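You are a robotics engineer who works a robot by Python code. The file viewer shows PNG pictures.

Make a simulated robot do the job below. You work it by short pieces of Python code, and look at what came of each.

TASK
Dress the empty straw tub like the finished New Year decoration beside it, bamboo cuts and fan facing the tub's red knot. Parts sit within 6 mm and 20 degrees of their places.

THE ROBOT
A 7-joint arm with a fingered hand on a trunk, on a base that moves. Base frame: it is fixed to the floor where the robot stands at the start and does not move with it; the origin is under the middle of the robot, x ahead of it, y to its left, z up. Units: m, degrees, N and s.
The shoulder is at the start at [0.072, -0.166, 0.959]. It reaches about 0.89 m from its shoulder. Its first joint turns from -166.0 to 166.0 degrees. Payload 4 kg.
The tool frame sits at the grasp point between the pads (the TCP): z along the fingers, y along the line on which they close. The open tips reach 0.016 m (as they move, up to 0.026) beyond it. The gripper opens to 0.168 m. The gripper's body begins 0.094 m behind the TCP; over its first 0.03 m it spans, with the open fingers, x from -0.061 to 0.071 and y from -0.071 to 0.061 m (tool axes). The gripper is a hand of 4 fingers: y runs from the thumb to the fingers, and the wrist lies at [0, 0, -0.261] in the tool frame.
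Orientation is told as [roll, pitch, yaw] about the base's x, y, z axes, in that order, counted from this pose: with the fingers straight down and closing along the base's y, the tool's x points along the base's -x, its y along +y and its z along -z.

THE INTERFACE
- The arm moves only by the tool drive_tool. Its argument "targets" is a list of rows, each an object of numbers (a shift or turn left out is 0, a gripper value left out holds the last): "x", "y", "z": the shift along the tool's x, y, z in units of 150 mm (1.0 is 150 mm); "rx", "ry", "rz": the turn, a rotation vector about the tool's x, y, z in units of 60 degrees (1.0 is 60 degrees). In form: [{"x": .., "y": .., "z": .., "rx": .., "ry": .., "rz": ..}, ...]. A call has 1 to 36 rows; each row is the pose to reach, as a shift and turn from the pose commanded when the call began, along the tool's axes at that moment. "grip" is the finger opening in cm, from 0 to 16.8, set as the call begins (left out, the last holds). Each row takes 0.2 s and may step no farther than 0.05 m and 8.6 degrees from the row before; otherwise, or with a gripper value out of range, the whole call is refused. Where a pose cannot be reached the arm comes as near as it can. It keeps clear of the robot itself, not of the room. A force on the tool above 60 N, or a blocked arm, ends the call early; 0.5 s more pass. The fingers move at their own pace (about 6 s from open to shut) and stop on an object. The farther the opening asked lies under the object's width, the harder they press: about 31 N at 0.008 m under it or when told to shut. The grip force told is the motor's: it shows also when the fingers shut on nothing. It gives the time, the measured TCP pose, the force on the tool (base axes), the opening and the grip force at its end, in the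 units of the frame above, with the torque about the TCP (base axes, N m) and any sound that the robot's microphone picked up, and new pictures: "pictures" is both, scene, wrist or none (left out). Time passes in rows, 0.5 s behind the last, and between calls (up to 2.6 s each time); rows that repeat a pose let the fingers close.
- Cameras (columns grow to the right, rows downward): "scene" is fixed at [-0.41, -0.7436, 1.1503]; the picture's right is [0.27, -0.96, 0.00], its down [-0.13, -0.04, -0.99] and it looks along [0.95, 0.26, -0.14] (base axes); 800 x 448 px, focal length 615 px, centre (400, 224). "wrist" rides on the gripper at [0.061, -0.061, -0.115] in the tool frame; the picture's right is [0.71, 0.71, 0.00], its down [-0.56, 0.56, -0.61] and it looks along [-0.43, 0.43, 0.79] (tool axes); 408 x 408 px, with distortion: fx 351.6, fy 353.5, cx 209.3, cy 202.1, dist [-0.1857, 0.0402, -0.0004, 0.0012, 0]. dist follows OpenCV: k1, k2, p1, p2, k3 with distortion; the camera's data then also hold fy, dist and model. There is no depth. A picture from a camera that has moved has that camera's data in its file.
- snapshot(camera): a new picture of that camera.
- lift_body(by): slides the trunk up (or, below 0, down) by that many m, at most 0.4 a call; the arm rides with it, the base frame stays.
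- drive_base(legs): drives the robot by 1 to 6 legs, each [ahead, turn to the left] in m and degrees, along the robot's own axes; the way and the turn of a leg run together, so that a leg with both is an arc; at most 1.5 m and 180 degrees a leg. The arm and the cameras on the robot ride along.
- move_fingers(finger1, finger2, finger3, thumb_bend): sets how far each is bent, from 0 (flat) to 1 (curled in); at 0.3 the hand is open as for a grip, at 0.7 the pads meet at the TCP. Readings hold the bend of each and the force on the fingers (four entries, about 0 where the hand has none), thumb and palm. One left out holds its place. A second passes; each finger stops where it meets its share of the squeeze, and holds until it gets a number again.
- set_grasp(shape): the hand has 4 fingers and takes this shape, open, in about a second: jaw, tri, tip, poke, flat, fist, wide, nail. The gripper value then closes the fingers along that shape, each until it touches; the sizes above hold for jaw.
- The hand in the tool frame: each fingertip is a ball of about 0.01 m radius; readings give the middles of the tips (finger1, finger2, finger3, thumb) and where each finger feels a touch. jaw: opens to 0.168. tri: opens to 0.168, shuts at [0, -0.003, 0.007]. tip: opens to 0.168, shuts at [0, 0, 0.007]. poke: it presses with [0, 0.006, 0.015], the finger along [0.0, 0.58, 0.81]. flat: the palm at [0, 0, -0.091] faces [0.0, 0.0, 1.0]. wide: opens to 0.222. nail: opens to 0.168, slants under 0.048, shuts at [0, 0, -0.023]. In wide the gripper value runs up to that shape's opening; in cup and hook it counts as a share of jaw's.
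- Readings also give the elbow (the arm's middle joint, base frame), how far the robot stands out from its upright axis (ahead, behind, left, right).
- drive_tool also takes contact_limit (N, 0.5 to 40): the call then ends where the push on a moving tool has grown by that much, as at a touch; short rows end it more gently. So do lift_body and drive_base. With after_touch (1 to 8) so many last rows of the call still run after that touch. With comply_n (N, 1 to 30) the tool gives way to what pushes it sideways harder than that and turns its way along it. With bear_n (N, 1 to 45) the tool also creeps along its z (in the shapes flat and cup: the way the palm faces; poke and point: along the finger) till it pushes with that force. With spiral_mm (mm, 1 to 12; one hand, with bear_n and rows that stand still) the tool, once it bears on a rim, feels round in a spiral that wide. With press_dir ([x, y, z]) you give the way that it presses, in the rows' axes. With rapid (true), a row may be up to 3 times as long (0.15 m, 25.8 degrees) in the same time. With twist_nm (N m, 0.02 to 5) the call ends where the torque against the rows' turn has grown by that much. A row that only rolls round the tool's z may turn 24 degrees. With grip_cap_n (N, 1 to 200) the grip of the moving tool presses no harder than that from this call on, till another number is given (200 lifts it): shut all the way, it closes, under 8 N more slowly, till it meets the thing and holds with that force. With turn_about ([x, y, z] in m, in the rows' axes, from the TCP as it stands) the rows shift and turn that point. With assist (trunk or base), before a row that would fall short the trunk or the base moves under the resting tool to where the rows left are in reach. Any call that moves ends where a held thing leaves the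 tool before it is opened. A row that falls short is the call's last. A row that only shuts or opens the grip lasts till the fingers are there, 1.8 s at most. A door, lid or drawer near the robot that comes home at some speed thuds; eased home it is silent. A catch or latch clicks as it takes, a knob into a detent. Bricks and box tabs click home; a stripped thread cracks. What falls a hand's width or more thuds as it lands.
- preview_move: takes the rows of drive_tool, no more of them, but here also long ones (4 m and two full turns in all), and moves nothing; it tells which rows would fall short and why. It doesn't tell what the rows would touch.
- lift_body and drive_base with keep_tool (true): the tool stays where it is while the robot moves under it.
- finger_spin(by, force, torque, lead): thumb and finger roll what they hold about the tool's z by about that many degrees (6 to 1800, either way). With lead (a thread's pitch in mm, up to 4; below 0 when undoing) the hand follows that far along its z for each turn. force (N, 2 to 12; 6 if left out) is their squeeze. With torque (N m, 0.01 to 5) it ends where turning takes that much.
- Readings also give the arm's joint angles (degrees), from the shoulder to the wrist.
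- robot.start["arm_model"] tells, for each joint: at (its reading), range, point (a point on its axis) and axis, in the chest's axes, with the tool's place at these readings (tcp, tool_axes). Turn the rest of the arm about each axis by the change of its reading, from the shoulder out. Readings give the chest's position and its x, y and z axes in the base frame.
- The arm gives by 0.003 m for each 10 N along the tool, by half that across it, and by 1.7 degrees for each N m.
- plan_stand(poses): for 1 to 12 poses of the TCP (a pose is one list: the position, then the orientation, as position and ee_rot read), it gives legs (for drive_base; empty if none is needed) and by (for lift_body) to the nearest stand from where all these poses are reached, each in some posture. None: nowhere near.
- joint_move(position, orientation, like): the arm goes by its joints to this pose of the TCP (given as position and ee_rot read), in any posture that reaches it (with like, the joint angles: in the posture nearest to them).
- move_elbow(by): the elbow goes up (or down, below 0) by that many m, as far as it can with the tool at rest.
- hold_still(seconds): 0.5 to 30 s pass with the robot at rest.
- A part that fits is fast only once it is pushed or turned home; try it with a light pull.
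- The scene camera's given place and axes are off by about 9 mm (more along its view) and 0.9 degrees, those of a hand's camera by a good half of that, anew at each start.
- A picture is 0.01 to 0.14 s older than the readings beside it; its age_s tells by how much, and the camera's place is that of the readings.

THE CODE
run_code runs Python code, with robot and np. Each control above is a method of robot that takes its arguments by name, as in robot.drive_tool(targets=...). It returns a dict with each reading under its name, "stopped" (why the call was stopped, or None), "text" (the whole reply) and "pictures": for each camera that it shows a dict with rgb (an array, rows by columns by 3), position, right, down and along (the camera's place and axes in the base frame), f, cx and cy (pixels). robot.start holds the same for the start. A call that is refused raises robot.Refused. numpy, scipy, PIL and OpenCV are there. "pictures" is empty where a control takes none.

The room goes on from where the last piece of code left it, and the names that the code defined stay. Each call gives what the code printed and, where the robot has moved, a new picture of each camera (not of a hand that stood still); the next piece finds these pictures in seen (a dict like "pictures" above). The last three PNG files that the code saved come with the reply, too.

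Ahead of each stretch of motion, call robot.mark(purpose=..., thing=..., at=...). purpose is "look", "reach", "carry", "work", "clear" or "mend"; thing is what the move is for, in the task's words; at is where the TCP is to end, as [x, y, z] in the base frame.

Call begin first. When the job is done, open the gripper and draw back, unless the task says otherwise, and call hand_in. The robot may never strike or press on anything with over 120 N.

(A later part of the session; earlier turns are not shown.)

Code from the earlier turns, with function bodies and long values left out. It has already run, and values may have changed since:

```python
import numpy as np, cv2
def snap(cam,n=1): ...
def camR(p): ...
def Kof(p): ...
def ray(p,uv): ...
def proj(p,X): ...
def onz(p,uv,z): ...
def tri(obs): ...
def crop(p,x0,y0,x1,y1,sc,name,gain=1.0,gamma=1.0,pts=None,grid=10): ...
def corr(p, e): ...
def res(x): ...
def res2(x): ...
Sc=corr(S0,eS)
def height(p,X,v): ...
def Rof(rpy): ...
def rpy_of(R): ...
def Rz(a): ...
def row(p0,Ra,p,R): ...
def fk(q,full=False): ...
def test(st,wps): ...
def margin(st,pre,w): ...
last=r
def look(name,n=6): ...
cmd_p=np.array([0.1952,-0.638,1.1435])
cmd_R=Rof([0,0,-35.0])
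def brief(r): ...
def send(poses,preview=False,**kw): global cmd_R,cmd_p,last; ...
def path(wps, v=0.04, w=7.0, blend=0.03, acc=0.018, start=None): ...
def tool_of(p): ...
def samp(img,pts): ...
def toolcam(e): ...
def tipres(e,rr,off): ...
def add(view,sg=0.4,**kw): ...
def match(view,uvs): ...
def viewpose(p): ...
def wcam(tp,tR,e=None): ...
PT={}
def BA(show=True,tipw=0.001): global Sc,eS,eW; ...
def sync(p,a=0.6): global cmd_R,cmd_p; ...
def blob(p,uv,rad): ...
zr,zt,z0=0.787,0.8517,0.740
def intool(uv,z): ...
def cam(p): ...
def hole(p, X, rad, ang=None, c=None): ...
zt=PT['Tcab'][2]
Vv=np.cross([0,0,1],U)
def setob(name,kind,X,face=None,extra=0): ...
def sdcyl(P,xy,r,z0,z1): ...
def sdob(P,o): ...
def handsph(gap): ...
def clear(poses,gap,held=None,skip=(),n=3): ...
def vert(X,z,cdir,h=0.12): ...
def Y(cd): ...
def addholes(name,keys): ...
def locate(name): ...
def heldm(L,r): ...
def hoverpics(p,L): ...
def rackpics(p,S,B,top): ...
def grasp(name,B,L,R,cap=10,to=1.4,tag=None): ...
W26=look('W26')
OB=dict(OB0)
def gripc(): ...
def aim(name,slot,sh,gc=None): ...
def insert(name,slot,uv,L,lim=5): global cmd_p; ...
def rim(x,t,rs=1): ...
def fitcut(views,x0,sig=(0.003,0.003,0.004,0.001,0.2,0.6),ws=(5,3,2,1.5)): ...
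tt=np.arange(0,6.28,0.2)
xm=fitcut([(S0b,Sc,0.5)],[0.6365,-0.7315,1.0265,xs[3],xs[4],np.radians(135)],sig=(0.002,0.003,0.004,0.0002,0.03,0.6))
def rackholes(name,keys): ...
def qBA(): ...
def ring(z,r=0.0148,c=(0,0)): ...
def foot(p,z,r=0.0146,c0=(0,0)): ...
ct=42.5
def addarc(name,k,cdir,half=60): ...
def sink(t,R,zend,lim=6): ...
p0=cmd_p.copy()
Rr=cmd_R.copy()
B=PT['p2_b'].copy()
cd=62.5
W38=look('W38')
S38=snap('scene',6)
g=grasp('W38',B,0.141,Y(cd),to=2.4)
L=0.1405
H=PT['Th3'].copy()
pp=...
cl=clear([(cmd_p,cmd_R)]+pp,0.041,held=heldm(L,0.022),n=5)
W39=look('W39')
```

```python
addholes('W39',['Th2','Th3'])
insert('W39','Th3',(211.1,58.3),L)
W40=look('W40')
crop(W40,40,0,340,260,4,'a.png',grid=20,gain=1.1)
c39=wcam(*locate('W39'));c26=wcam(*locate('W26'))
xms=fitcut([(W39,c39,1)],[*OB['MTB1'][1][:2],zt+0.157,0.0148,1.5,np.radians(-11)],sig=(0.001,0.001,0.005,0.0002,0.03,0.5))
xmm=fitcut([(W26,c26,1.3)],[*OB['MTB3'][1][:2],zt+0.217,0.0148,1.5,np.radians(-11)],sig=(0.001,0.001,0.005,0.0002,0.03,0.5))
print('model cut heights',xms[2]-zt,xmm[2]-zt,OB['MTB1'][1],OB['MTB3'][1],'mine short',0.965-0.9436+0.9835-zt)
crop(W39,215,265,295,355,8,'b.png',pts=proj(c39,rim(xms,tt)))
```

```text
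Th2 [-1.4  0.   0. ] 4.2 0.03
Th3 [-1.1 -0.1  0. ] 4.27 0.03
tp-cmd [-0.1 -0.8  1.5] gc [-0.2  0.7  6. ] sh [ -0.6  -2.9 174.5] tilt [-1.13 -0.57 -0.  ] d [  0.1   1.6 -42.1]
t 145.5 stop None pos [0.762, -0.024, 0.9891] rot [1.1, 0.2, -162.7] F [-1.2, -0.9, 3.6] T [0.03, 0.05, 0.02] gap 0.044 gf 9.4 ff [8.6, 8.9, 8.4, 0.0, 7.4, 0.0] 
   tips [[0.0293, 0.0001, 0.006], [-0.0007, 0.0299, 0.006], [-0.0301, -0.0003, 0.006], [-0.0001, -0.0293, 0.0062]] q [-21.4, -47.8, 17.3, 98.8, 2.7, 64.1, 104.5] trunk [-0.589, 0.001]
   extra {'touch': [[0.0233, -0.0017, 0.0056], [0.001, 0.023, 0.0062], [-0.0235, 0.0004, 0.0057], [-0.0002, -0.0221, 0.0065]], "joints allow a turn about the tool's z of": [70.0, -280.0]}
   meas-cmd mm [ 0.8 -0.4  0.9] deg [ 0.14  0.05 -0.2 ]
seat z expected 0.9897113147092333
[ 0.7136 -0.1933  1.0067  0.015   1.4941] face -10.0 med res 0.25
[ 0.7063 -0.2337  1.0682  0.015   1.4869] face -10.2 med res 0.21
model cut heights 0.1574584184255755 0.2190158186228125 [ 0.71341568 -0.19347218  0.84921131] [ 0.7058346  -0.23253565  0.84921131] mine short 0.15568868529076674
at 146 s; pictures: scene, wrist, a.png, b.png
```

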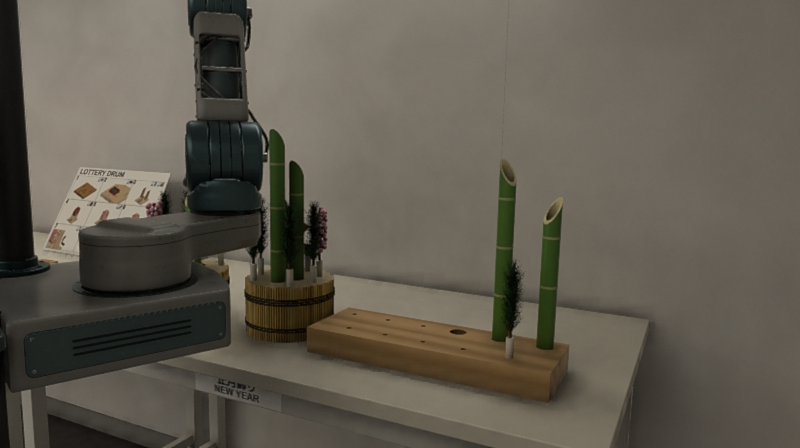

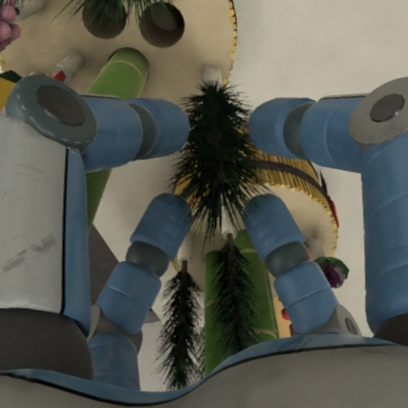

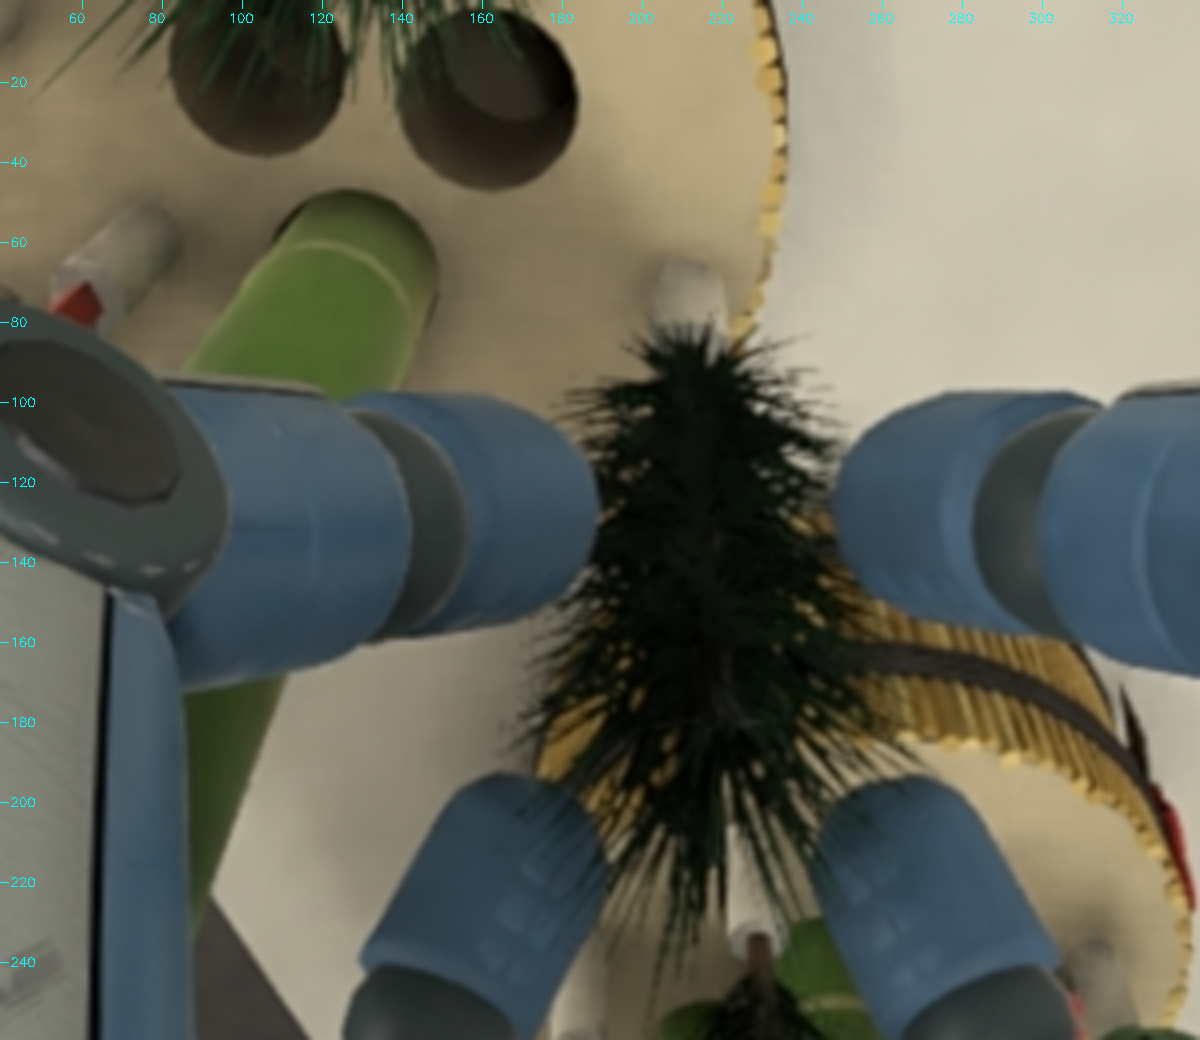

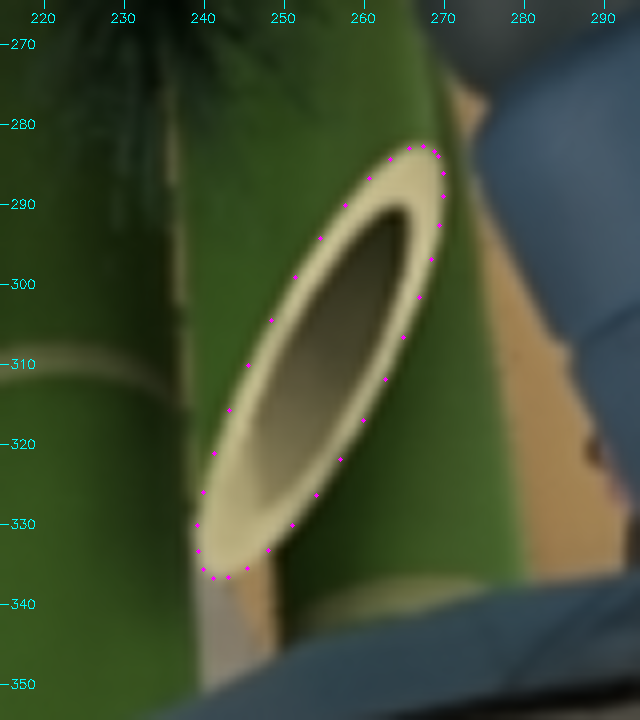

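```python
setob('p2','p',PT['Th3'])
B=PT['p4_b'].copy()
print([(c_,clear(vert(B,zr+0.142,c_,0.08),0.055,skip=['p4'],n=1)) for c_ in(115,120,124,128,135,169,210,214,220)])
print([(c_,clear(vert(PT['Th2'],zt+0.142,c_,0.08),0.052,skip=['p4'],n=3)) for c_ in(184,187,190,193,196)])
p0=cmd_p.copy();Rr=cmd_R.copy();cr=124
pp=path([(p0+[0,0,0.095],Y(cd)),((0.555,-0.07,1.085),Y(90)),((0.545,-0.33,1.06),Y(110)),((0.525,-0.60,1.03),Y(cr)),((B[0],B[1],1.02),Y(cr)),((B[0],B[1],0.995),Y(cr))],blend=[0.035,0.08,0.08,0.04,0.02],v=0.045,acc=0.012)
cl=clear([(cmd_p,cmd_R)]+pp,0.055,n=5);print(len(pp),cl,send(pp,preview=True))
assert cl[1][1]>2 and cl[0][0]=='p2'
robot.mark(purpose='clear',thing='third pine sprig',at=[float(v) for v in p0+[0,0,0.09]])
r=send([(p0,Rr)],grip=5.5)
robot.mark(purpose='reach',thing='fourth pine sprig',at=[float(B[0]),float(B[1]),zr+0.142])
r=send(pp)
W41=look('W41');S41=snap('scene',6)
rackpics(W41,S41,B,0.135)
crop(W41,0,0,408,408,3,'c.png',grid=20,gain=1.1)
```

```text
[(115, [('mid', 5.2)]), (120, [('mid', 10.3)]), (124, [('tall', 13.6)]), (128, [('tall', 9.2)]), (135, [('tall', 2.2)]), (169, [('tall', 5.5)]), (210, [('mid', 10.3)]), (214, [('tall', 13.6)]), (220, [('tall', 7.1)])]
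[(184, [('p2', -2.7), ('berry', 3.4), ('short', 4.2)]), (187, [('p2', -0.4), ('short', 2.4), ('berry', 3.4)]), (190, [('short', 0.4), ('p2', 1.7), ('berry', 3.4)]), (193, [('short', -1.5), ('berry', 3.4), ('p2', 3.7)]), (196, [('short', -3.6), ('berry', 3.4), ('p2', 3.4)])]
24 [('p2', 2.3), ('tall', 6.8), ('p3', 11.6), ('short', 14.0), ('mid', 21.5)] every row is in reach
fingertips at the last pose, as now bent (base frame): [[0.57, -0.647, 0.99], [0.594, -0.682, 0.99], [0.558, -0.706, 0.99], [0.536, -0.671, 0.99]]
t 147.2 stop None pos [0.7621, -0.0239, 0.9889] rot [1.1, 0.2, -162.7] F [-0.5, 0.5, -0.6] T [0.0, 0.01, -0.01] gap 0.0556 gf 0.1 ff [0.1, 0.1, 0.0, 0.0, 0.0, 0.1] 
   tips [[0.0365, 0.0003, 0.0068], [-0.0001, 0.037, 0.0075], [-0.0362, -0.0001, 0.006], [0.0, -0.0362, 0.006]] q [-21.4, -47.8, 17.2, 98.9, 2.8, 64.1, 104.5] trunk [-0.588, 0.002]
   extra {'mean force': [0.12, 0.24, 0.9], "joints allow a turn about the tool's z of": [70.0, -280.0]}
   meas-cmd mm [ 0.9 -0.3  0.7] deg [ 0.14  0.05 -0.2 ]
t 152.4 stop None pos [0.5642, -0.6759, 0.9964] rot [-0.3, 0.0, -101.1] F [0.3, 0.7, -0.1] T [-0.02, 0.0, -0.02] gap 0.0552 gf 0.1 ff [0.0, 0.1, 0.1, 0.0, 0.0, 0.1] 
   tips [[0.0369, -0.0002, 0.0061], [-0.0001, 0.037, 0.0075], [-0.0371, -0.0007, 0.0058], [0.0, -0.0362, 0.006]] q [45.8, -30.2, 22.4, 90.0, 0.6, 67.8, -40.1] trunk [-0.588, 0.002]
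   extra {"joints allow a turn about the tool's z of": [220.0, -140.0]}
   meas-cmd mm [-0.6  0.   1.4] deg [ 0.06  0.29 -0.1 ]
at 152 s; pictures: scene, wrist, a.png, b.png, c.png
```

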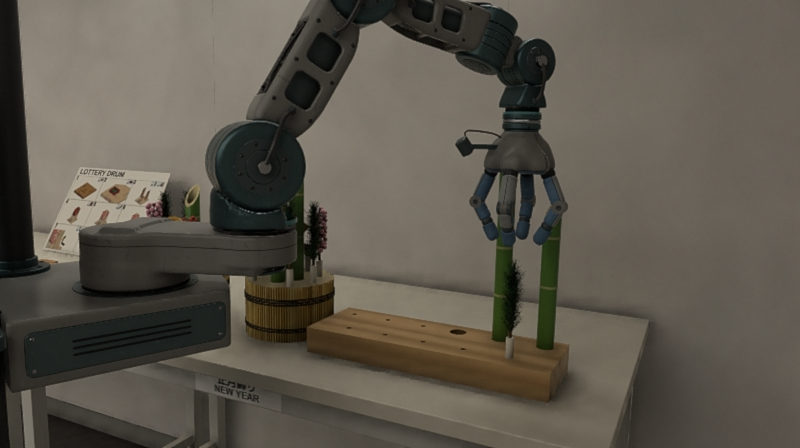

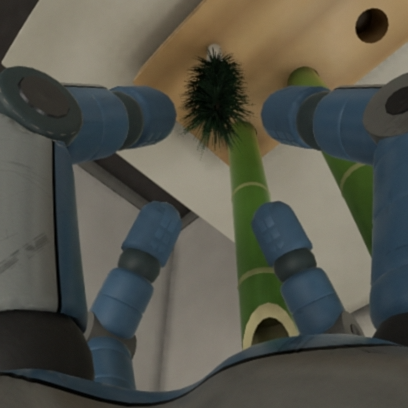

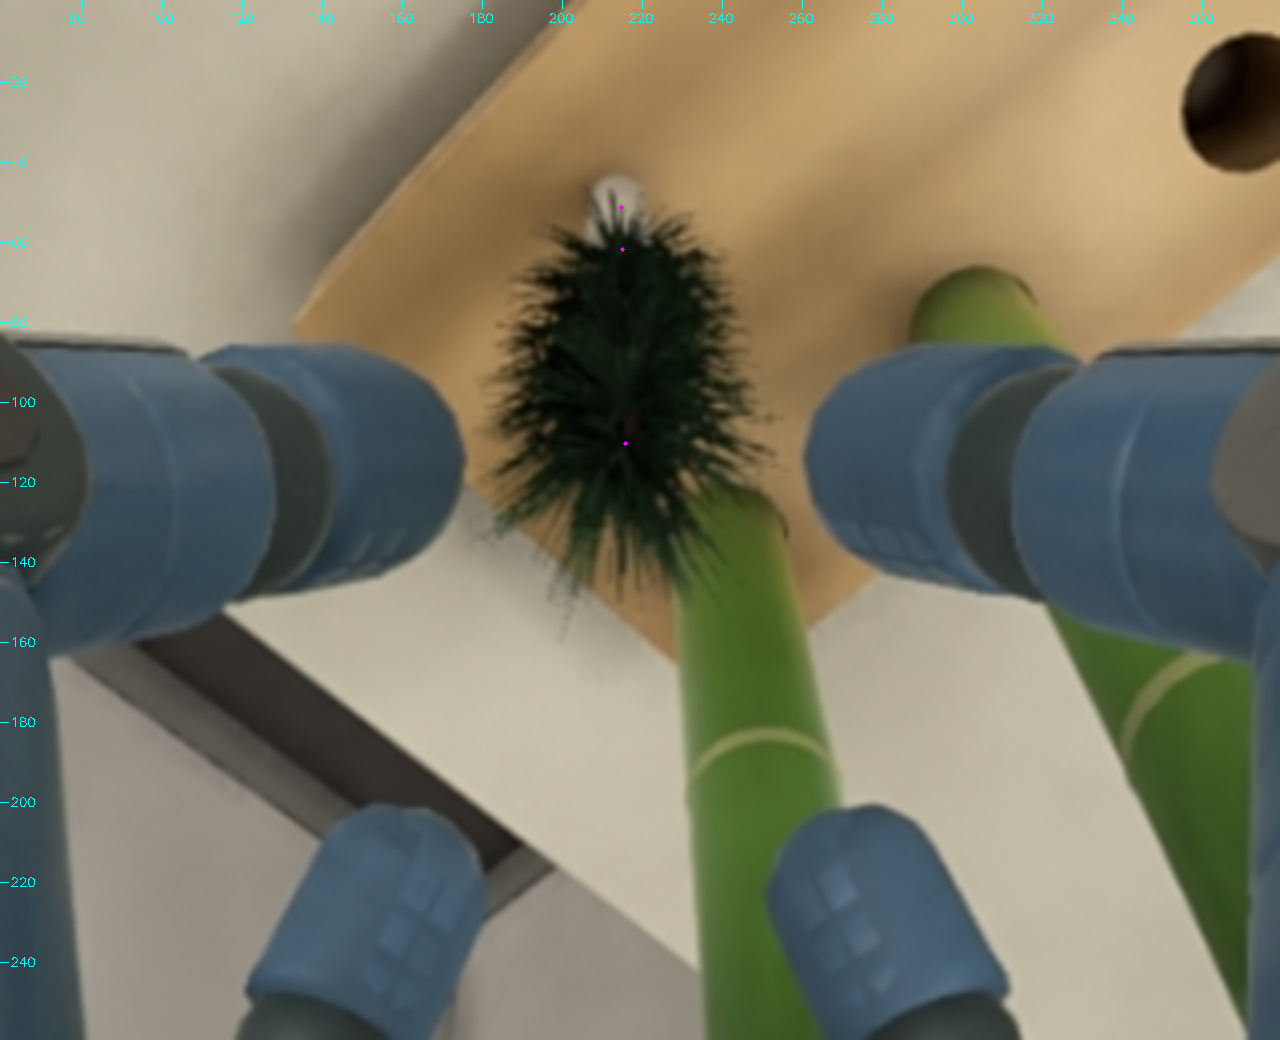

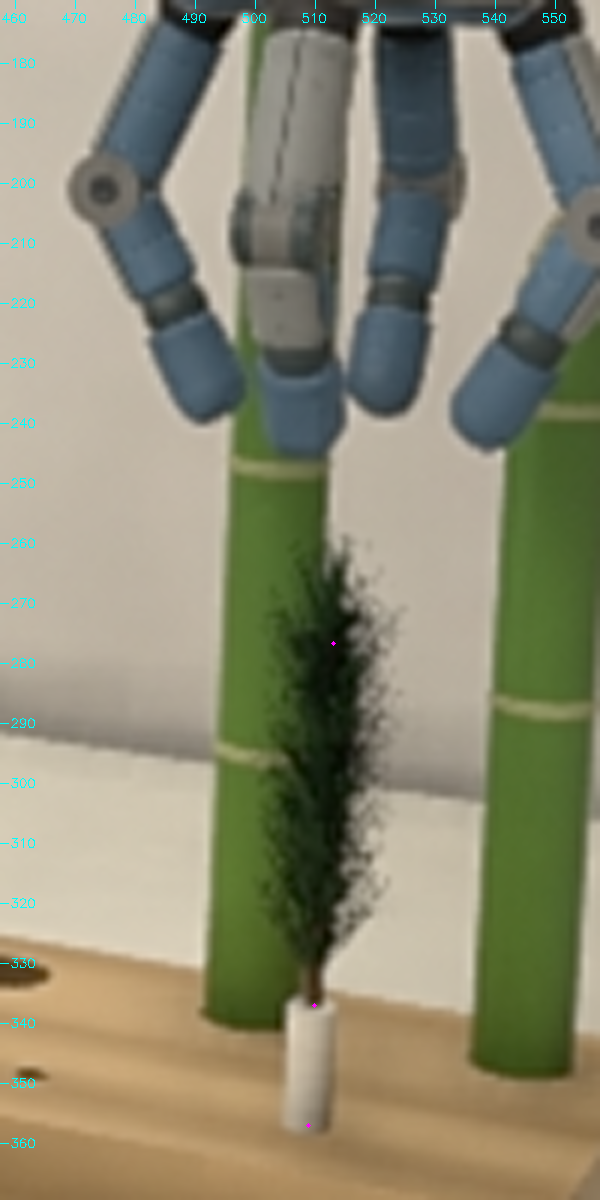

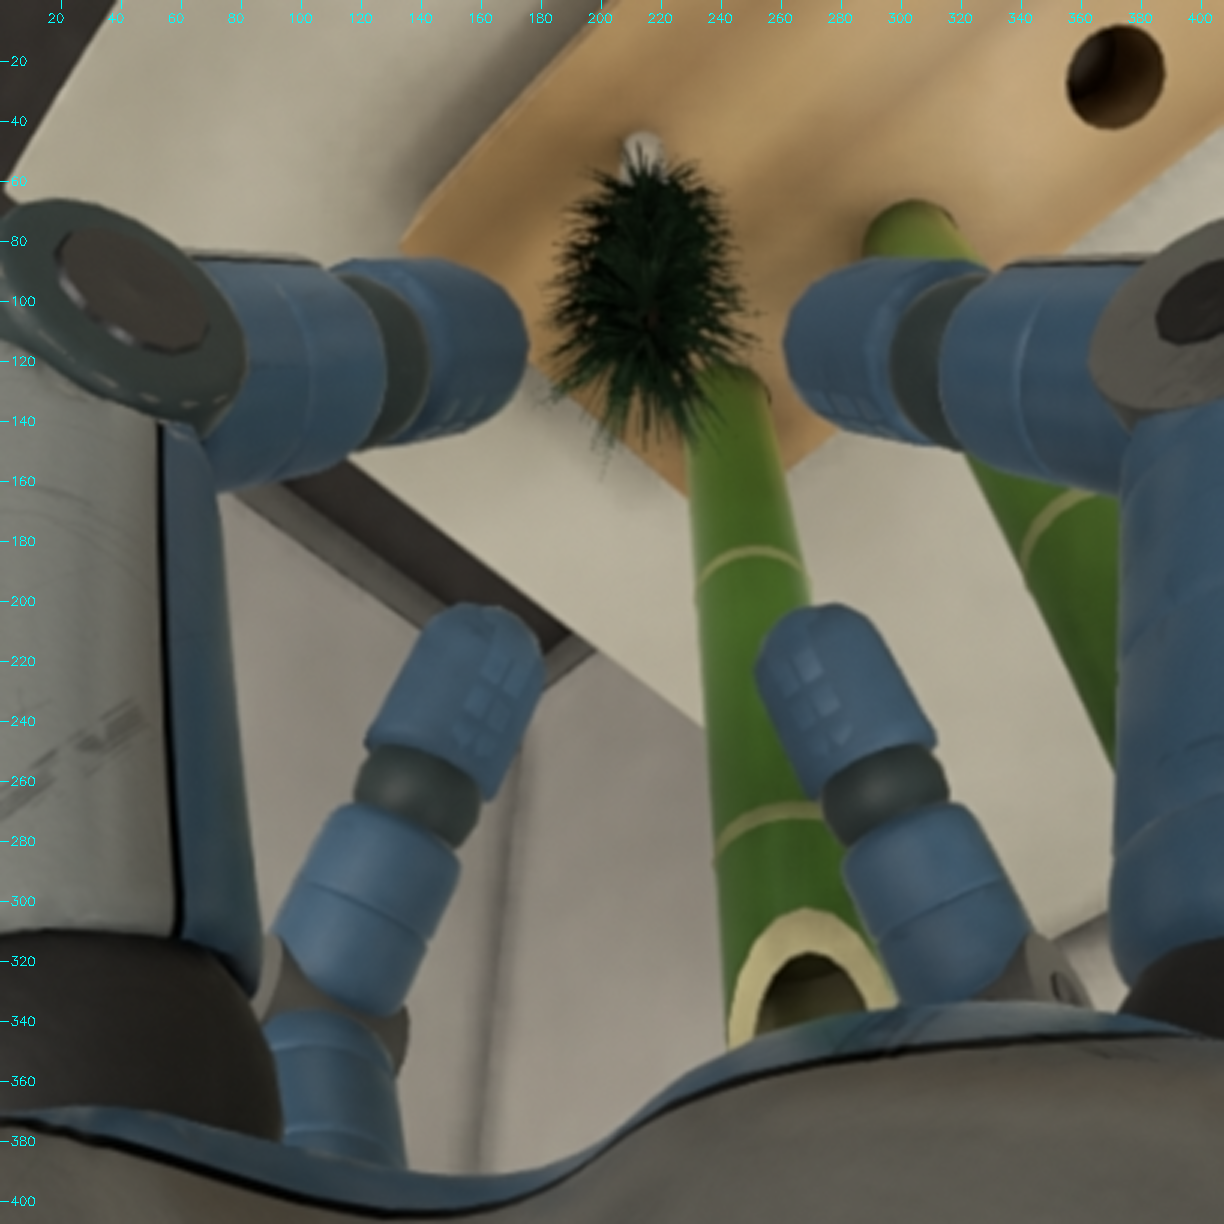

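```python
X,rad,u,e=hole(W41,PT['shortB'],0.0161);print(X-PT['shortB'],rad);add('W41',0.3,shortB=u,p4_b=(213.8,50))
g=grasp('W41',B,0.1415,Y(cr),to=2.4)
assert min(np.array(last['finger forces'])[[0,1,2,4]])>5 and 0.037<last['finger_gap']<0.047
OB.pop('p4')
L=last['position'][2]-0.7878;print(L);H=PT['Th2'].copy();cd=189
pp=path([(g+[0,0,0.10],Y(cr)),((0.53,-0.60,1.05),Y(cr)),((0.545,-0.33,1.08),Y(150)),((0.555,-0.085,1.10),Y(175)),((0.70,-0.075,1.10),Y(cd)),((H[0],H[1],1.095),Y(cd)),((H[0],H[1],zt+L+0.04+0.035),Y(cd))],blend=[0.04,0.04,0.08,0.06,0.03,0.02],v=0.04,acc=0.01)
cl=clear([(cmd_p,cmd_R)]+pp,0.042,held=heldm(L,0.022),n=6);print(len(pp),cl)
assert cl[0][1]>4
robot.mark(purpose='carry',thing='fourth pine sprig to the side hole by the berries',at=[float(H[0]),float(H[1]),float(zt+L)])
r=send(pp)
W42=look('W42');hoverpics(W42,L)
```

```text
[-0.00071079  0.00018823  0.        ] 0.015528634611172149
tp-cmd [0.8 0.3 2.3]
t 153.9 stop None pos [0.5631, -0.6755, 0.9287] rot [-0.3, -0.1, -101.1] F [-0.3, -0.1, 0.5] T [0.03, 0.0, -0.01] gap 0.0552 gf 0.1 ff [0.1, 0.1, 0.1, 0.0, 0.0, 0.0] 
   tips [[0.0369, -0.0002, 0.0061], [-0.0001, 0.037, 0.0075], [-0.0371, -0.0007, 0.0058], [0.0, -0.0362, 0.006]] q [49.2, -34.5, 28.7, 94.8, 0.4, 56.7, -38.9] trunk [-0.588, 0.002]
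   extra {"joints allow a turn about the tool's z of": [220.0, -140.0]}
   meas-cmd mm [-1.1  0.7  0.2] deg [-0.04  0.31 -0.1 ]
t 154.8 stop None pos [0.5632, -0.6756, 0.9288] rot [-0.3, -0.1, -101.1] F [-0.3, 0.0, -0.5] T [-0.03, -0.03, 0.01] gap 0.0432 gf 9.5 ff [9.1, 9.5, 9.2, 0.0, 8.8, 0.0] 
   tips [[0.0289, 0.0, 0.0057], [0.0008, 0.0297, 0.007], [-0.0306, 0.0, 0.0068], [-0.0004, -0.0289, 0.0061]] q [49.1, -34.5, 28.6, 94.8, 0.4, 56.7, -38.9] trunk [-0.588, 0.002]
   extra {'mean force': [0.25, -0.1, 0.82], 'touch': [[0.023, -0.0005, 0.0049], [0.0, 0.0233, 0.0076], [-0.0234, 0.0009, 0.0058], [-0.0005, -0.023, 0.006]], "joints allow a turn about the tool's z of": [220.0, -140.0]}
   meas-cmd mm [-1.   0.6  0.3] deg [-0.04  0.31 -0.1 ]
0.14100000000000001
26 [('short', 8.6), ('p2', 8.9), ('tall', 9.2), ('berry', 14.1), ('mid', 15.9), ('tub', 31.0)]
t 160.4 stop None pos [0.7093, -0.0376, 1.0659] rot [-0.2, 0.0, -36.0] F [-0.3, 0.0, -0.3] T [0.0, -0.02, 0.0] gap 0.0433 gf 9.5 ff [9.4, 9.6, 9.2, 0.0, 8.9, 0.0] 
   tips [[0.0289, 0.0, 0.0057], [0.0008, 0.0297, 0.007], [-0.0306, 0.0, 0.0068], [-0.0004, -0.0289, 0.0061]] q [-10.5, -63.1, 8.1, 95.6, 0.1, 76.4, -15.3] trunk [-0.588, 0.002]
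   extra {'touch': [[0.0219, 0.0001, 0.0063], [0.0001, 0.023, 0.006], [-0.0231, 0.0009, 0.0062], [-0.0009, -0.0232, 0.0066]], "joints allow a turn about the tool's z of": [190.0, -160.0]}
   meas-cmd mm [-0.6  0.7  0.7] deg [-0.16  0.12  0.  ]
at 160 s; pictures: scene, wrist, a.png, b.png
```

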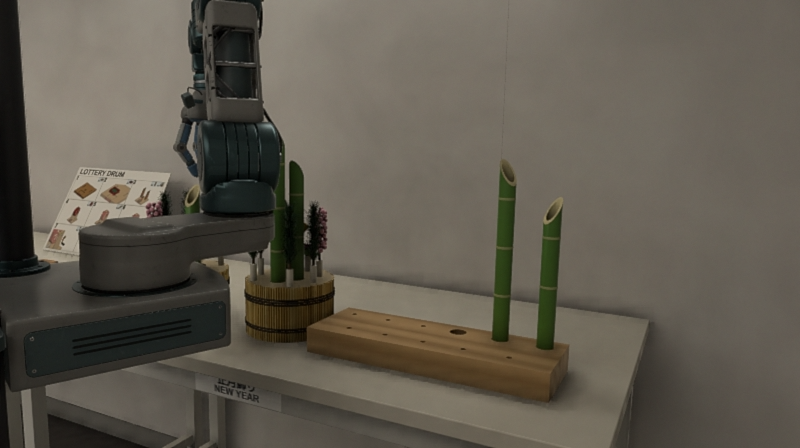

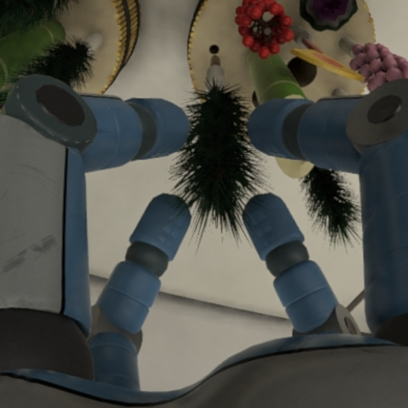

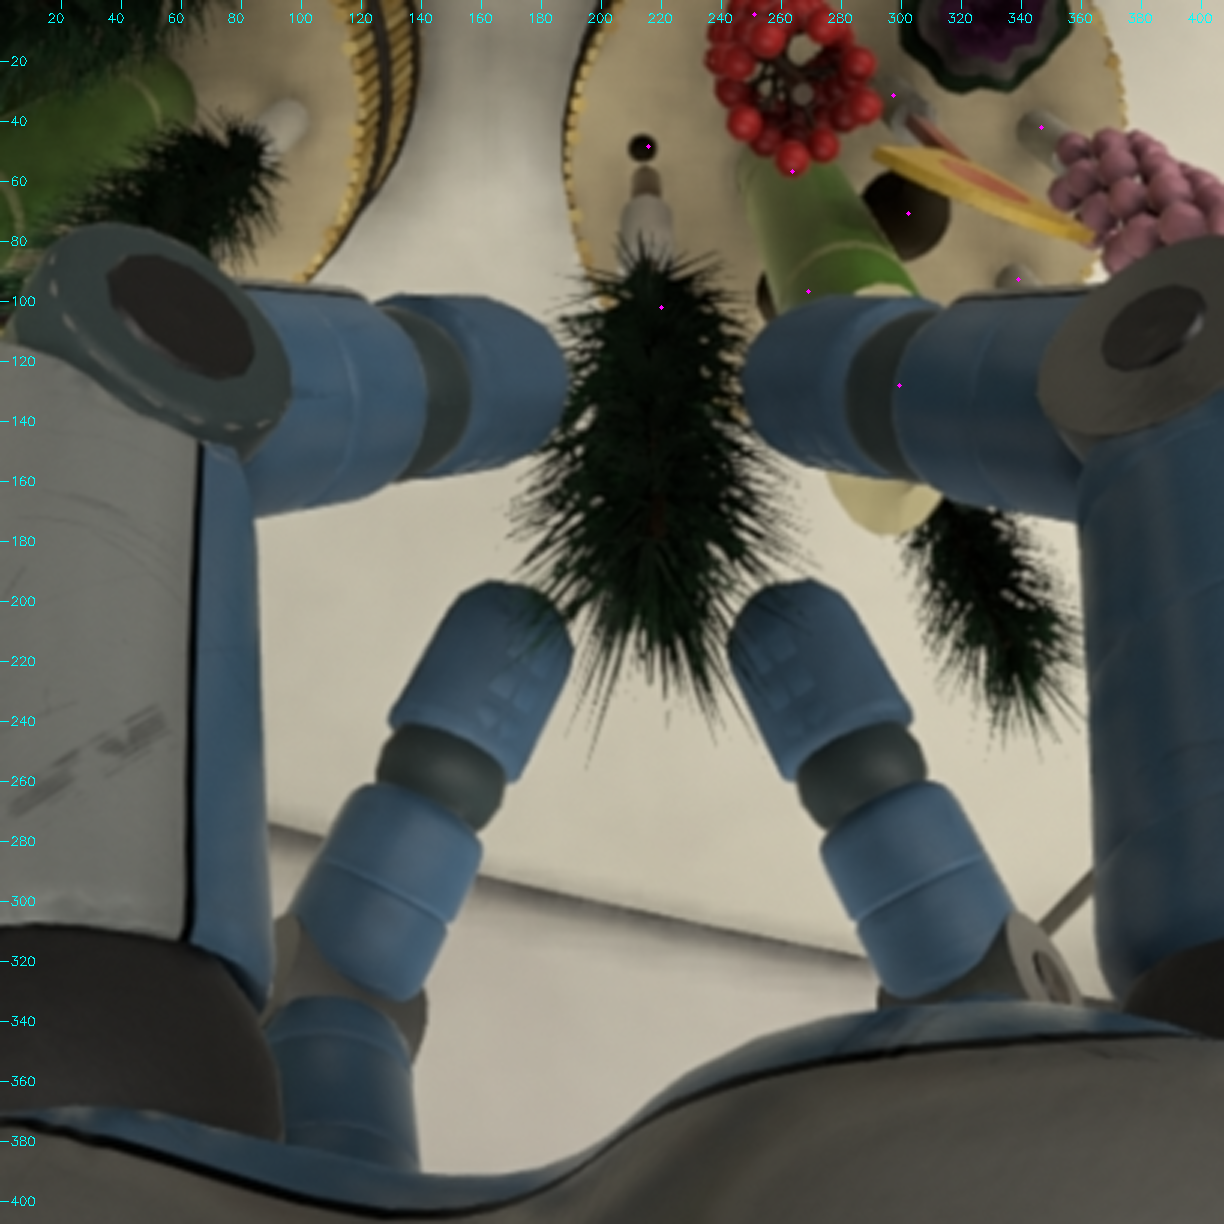

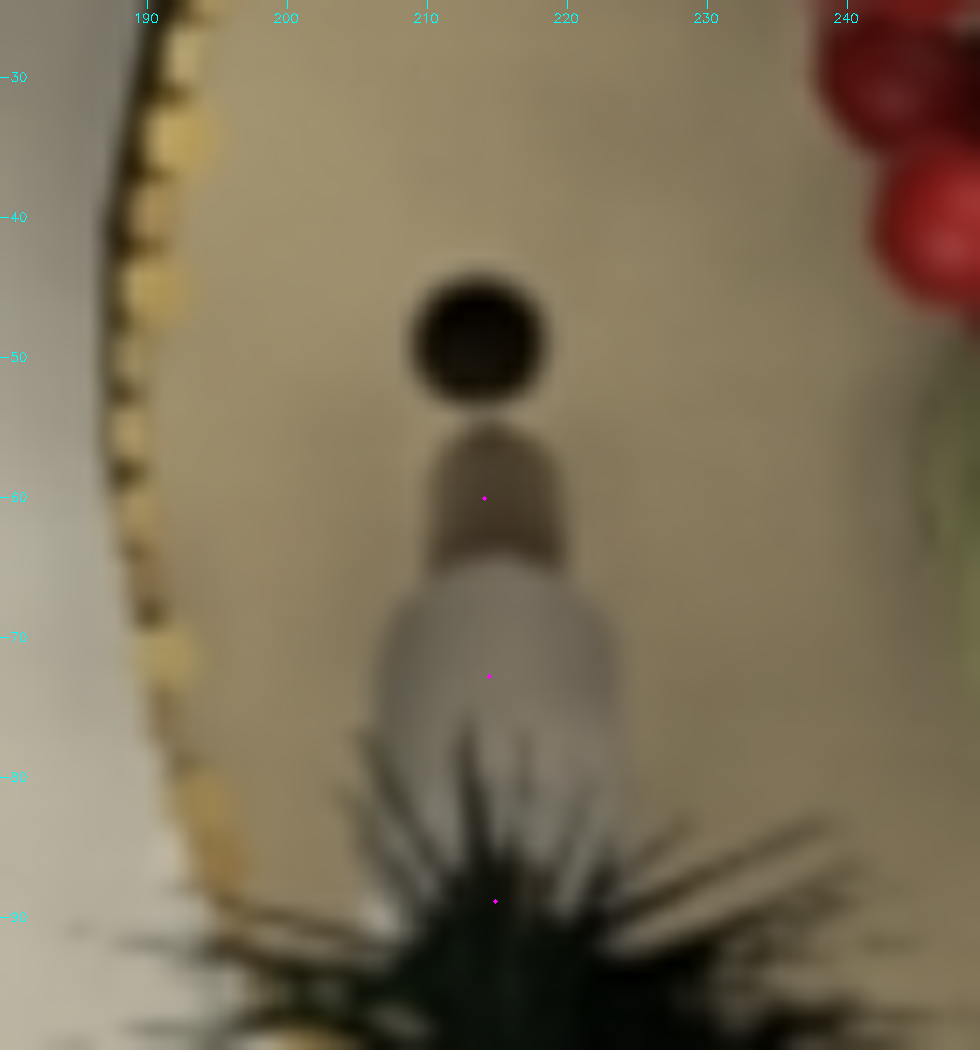

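```python
addholes('W42',['Th2'])
c42=wcam(*locate('W42'))
xsT=np.array([*PT['TB1'][:2],zt+0.156,0.0148,1.5,np.radians(171)])
crop(W42,220,10,400,260,5,'a.png',gain=1.4,pts=np.r_[proj(c42,rim(xsT,tt)),proj(c42,[PT['Th1']+[0,0,0.117],PT['Tg3']+[0,0,0.133]]),proj(c42,[PT['Tfan']+[0,0,0.104]+Vv*k for k in(-0.028,0.028)])])
```

```text
Th2 [ 0.9 -1.6  0. ] 4.17 0.06
at 160 s; pictures: a.png
```

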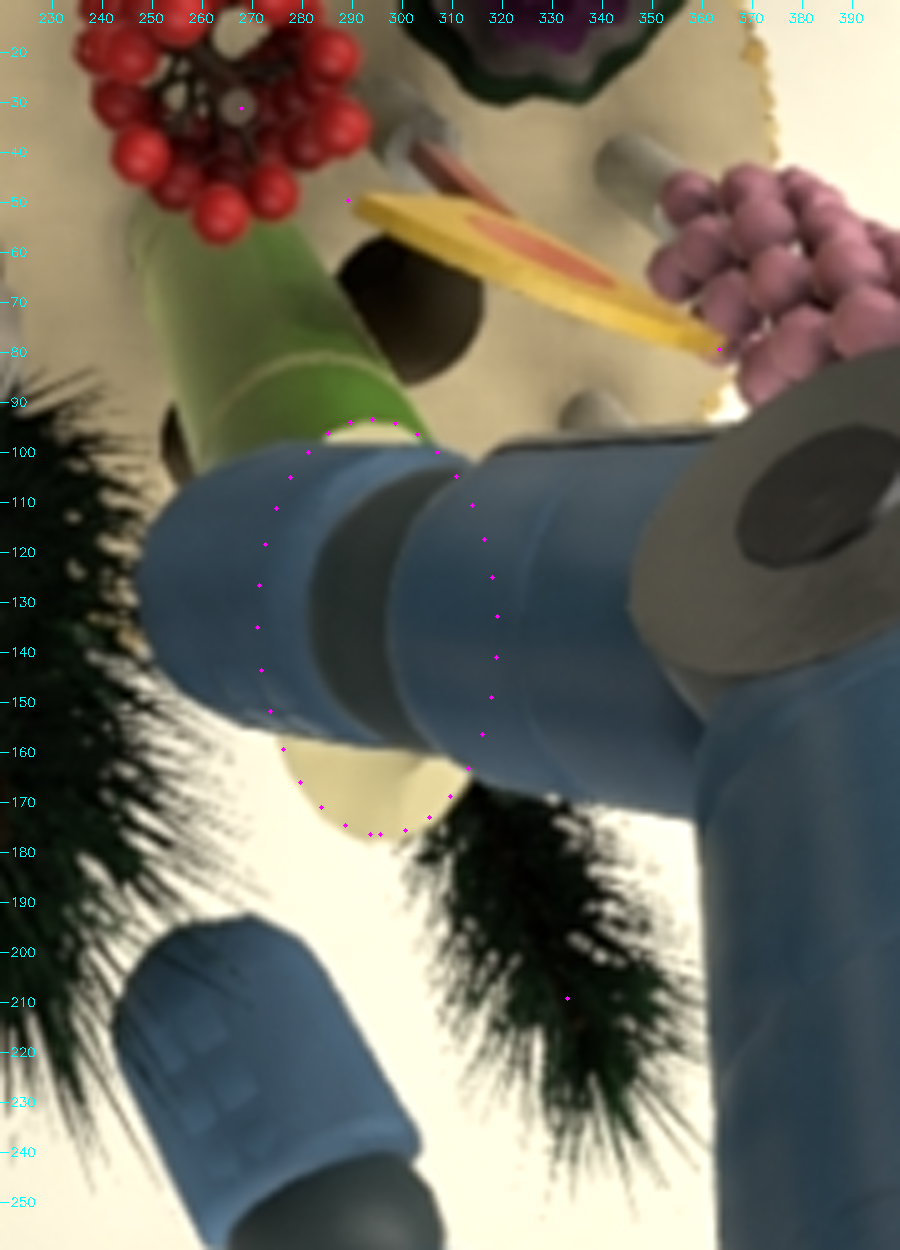

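```python
t,R=aim('W42','Th2',intool((214.8,59.5),L+0.034))
r=sink(t,Rz(-0.7)@R,zt+L-0.0015,lim=5);print('expected',zt+L)
W43=look('W43')
crop(W43,0,0,408,408,3,'a.png',grid=20,gain=1.3)
```

```text
tp-cmd [-0.5  0.2  0.6] gc [-0.7  0.2  6. ] sh [  0.8   0.  175. ] tilt [-0.16 -0.55 -0.  ] d [ -0.2   0.1 -41.1]
t 163.9 stop None pos [0.7094, -0.0382, 0.9907] rot [0.2, -0.3, -36.5] F [-1.2, -0.1, 3.4] T [-0.1, 0.08, 0.01] gap 0.0419 gf 10.3 ff [9.5, 9.5, 9.5, 0.1, 8.7, 0.0] 
   tips [[0.0289, 0.0, 0.0057], [0.0008, 0.0297, 0.007], [-0.0306, 0.0, 0.0068], [-0.0001, -0.0297, 0.0064]] q [-8.6, -65.7, 12.8, 104.9, 0.5, 62.1, -14.6] trunk [-0.588, 0.002]
   extra {'touch': [[0.0214, -0.0001, 0.006], [0.0, 0.0235, 0.0075], [-0.0241, 0.0002, 0.0068], [-0.0011, -0.0234, 0.0063]], "joints allow a turn about the tool's z of": [190.0, -150.0]}
   meas-cmd mm [-0.3 -0.1  2. ] deg [0.15 0.19 0.2 ]
expected 0.9902113147092334
at 164 s; pictures: scene, wrist, a.png
```

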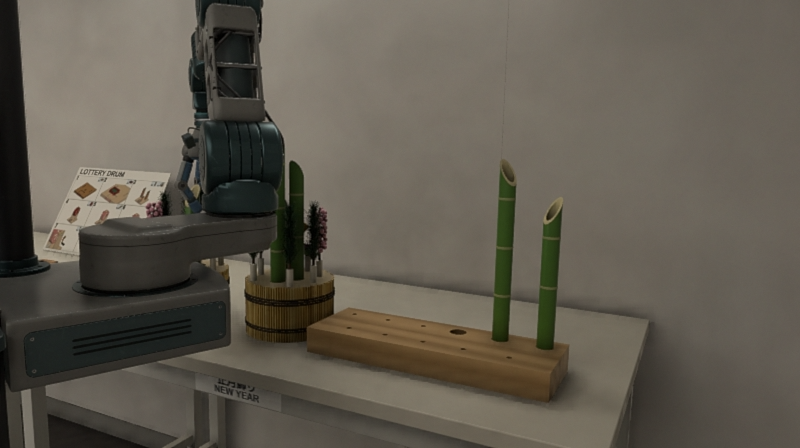

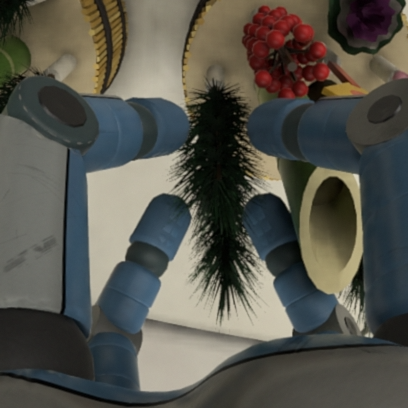

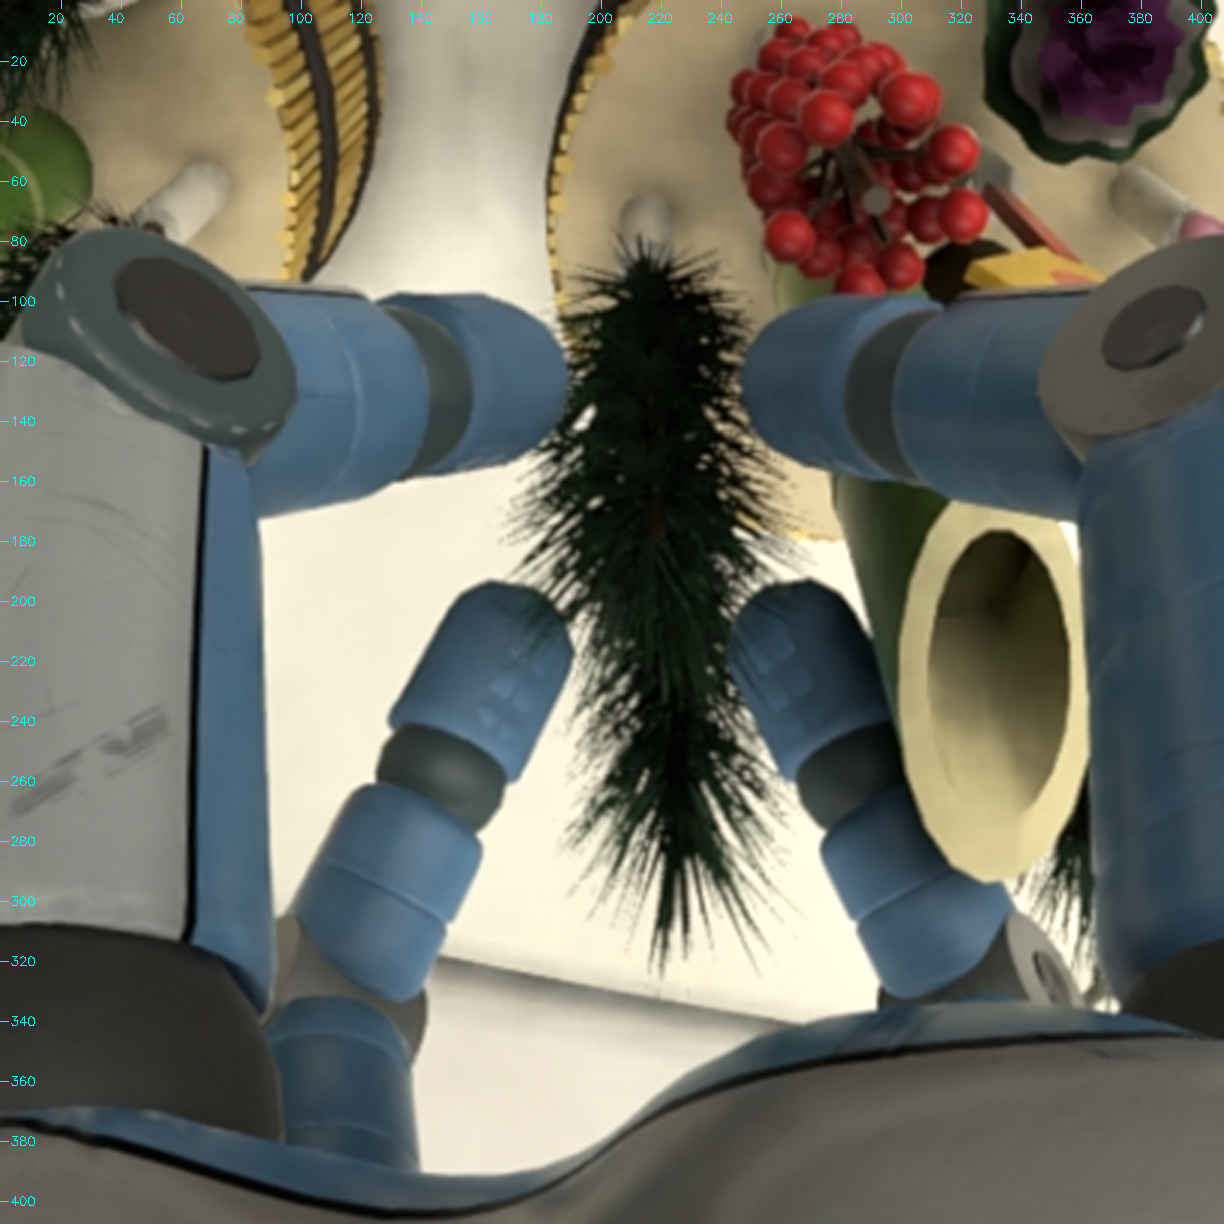

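```python
setob('p4','p',PT['Th2'])
B=PT['midB'].copy();cr=175
print([(c_,clear(vert(B,1.004,c_,0.08),0.05,skip=['mid'],n=1)) for c_ in(165,175,185)])
print([(c_,clear(vert(PT['TB3'],zt+0.195,c_,0.08),0.044,n=2)) for c_ in(204,214,224)])
p0=cmd_p.copy();Rr=cmd_R.copy()
pp=path([(p0+[0,0,0.105],Y(cd-0.7)),((0.55,-0.085,1.095),Y(185)),((0.548,-0.33,1.095),Y(180)),((0.535,-0.70,1.09),Y(cr)),((B[0],B[1],1.085),Y(cr))],blend=[0.035,0.07,0.08,0.05],v=0.042,acc=0.01)
cl=clear([(cmd_p,cmd_R)]+pp,0.051,n=6);print(len(pp),cl,send(pp,preview=True),np.array([p for p,R in pp[:5]])-p0)
print(clear(pp[4:],0.051,n=4))
```

```text
[(165, [('tall', 20.3)]), (175, [('tall', 19.7)]), (185, [('tall', 11.0)])]
[(204, [('short', 12.6), ('p1', 18.1)]), (214, [('short', 8.2), ('p1', 18.1)]), (224, [('short', 3.7), ('p1', 18.1)])]
27 [('berry', 0.6), ('p2', 0.7), ('short', 1.3), ('p4', 1.5), ('fan', 16.6), ('tall', 18.2)] every row is in reach
fingertips at the last pose, as now bent (base frame): [[0.616, -0.709, 1.08], [0.658, -0.712, 1.079], [0.654, -0.754, 1.08], [0.612, -0.75, 1.08]] [[ 0.          0.          0.00686361]
 [ 0.          0.          0.02353239]
 [ 0.          0.          0.05000633]
 [-0.00236146 -0.00069296  0.08602317]
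 [-0.03414365 -0.01001931  0.10527549]]
[('tall', 18.2), ('mid', 20.9), ('MTB2', 48.5), ('short', 51.6)]
at 164 s; pictures: scene, wrist
```

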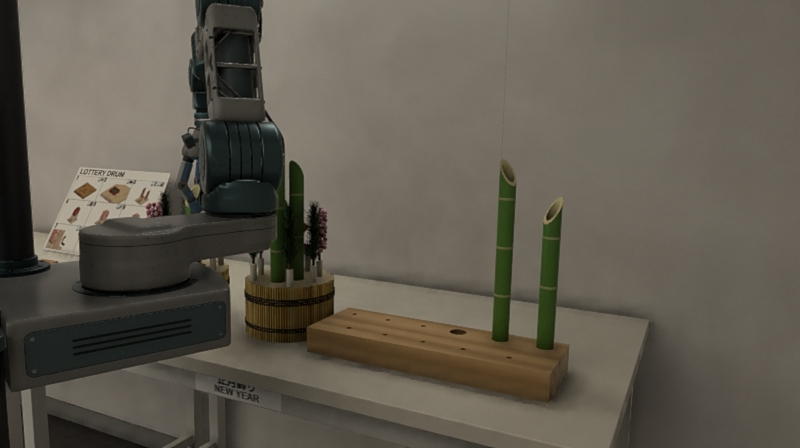

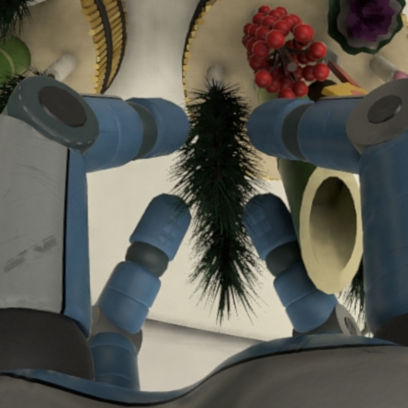

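```python
robot.mark(purpose='clear',thing='fourth pine sprig',at=[float(v) for v in p0+[0,0,0.09]])
r=send([(p0,Rr)],grip=5.0)
assert max(r['finger forces'])<0.6
robot.mark(purpose='reach',thing='middle bamboo',at=[float(B[0]),float(B[1]),1.004])
r=send(pp)
W44=look('W44');S44=snap('scene',8)
crop(W44,0,0,408,408,3,'a.png',grid=20,gain=1.1,pts=proj(cam(W44),np.r_[rim(xm,tt),[PT[k] for k in PT if k.endswith('_b')]]))
crop(S44,130,160,250,240,10,'b.png',gain=1.6,gamma=0.8,pts=proj(Sc,rim(xsT,tt)))
```

```text
t 165.0 stop None pos [0.7096, -0.0386, 0.9892] rot [0.3, -0.3, -36.5] F [0.1, 0.7, 0.5] T [0.03, 0.03, 0.04] gap 0.0487 gf 0.0 ff [0.0, 0.0, 0.0, 0.0, 0.0, 0.0] 
   tips [[0.0337, 0.0004, 0.0072], [0.0004, 0.0341, 0.007], [-0.0341, 0.0005, 0.0069], [0.0002, -0.0337, 0.0069]] q [-8.5, -65.8, 12.8, 105.1, 0.4, 61.8, -14.5] trunk [-0.588, 0.002]
   extra {'mean force': [-0.19, 0.0, 1.42], "joints allow a turn about the tool's z of": [190.0, -150.0]}
   meas-cmd mm [-0.1 -0.5  0.5] deg [0.23 0.13 0.2 ]
t 171.0 stop None pos [0.6343, -0.7316, 1.0868] rot [0.0, 0.1, -50.0] F [-0.2, 0.5, 1.2] T [0.05, 0.02, 0.0] gap 0.0494 gf 0.2 ff [0.0, 0.0, 0.0, 0.1, 0.0, 0.0] 
   tips [[0.0337, 0.0004, 0.0072], [0.0004, 0.0341, 0.007], [-0.0341, 0.0005, 0.0069], [0.0002, -0.0337, 0.0069]] q [35.3, -18.4, 44.0, 37.3, -0.1, 98.8, -91.8] trunk [-0.588, 0.002]
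   extra {"joints allow a turn about the tool's z of": [270.0, -80.0]}
   meas-cmd mm [-1.3 -1.2  1.8] deg [ 0.08  0.06 -0.  ]
at 171 s; pictures: scene, wrist, a.png, b.png
```

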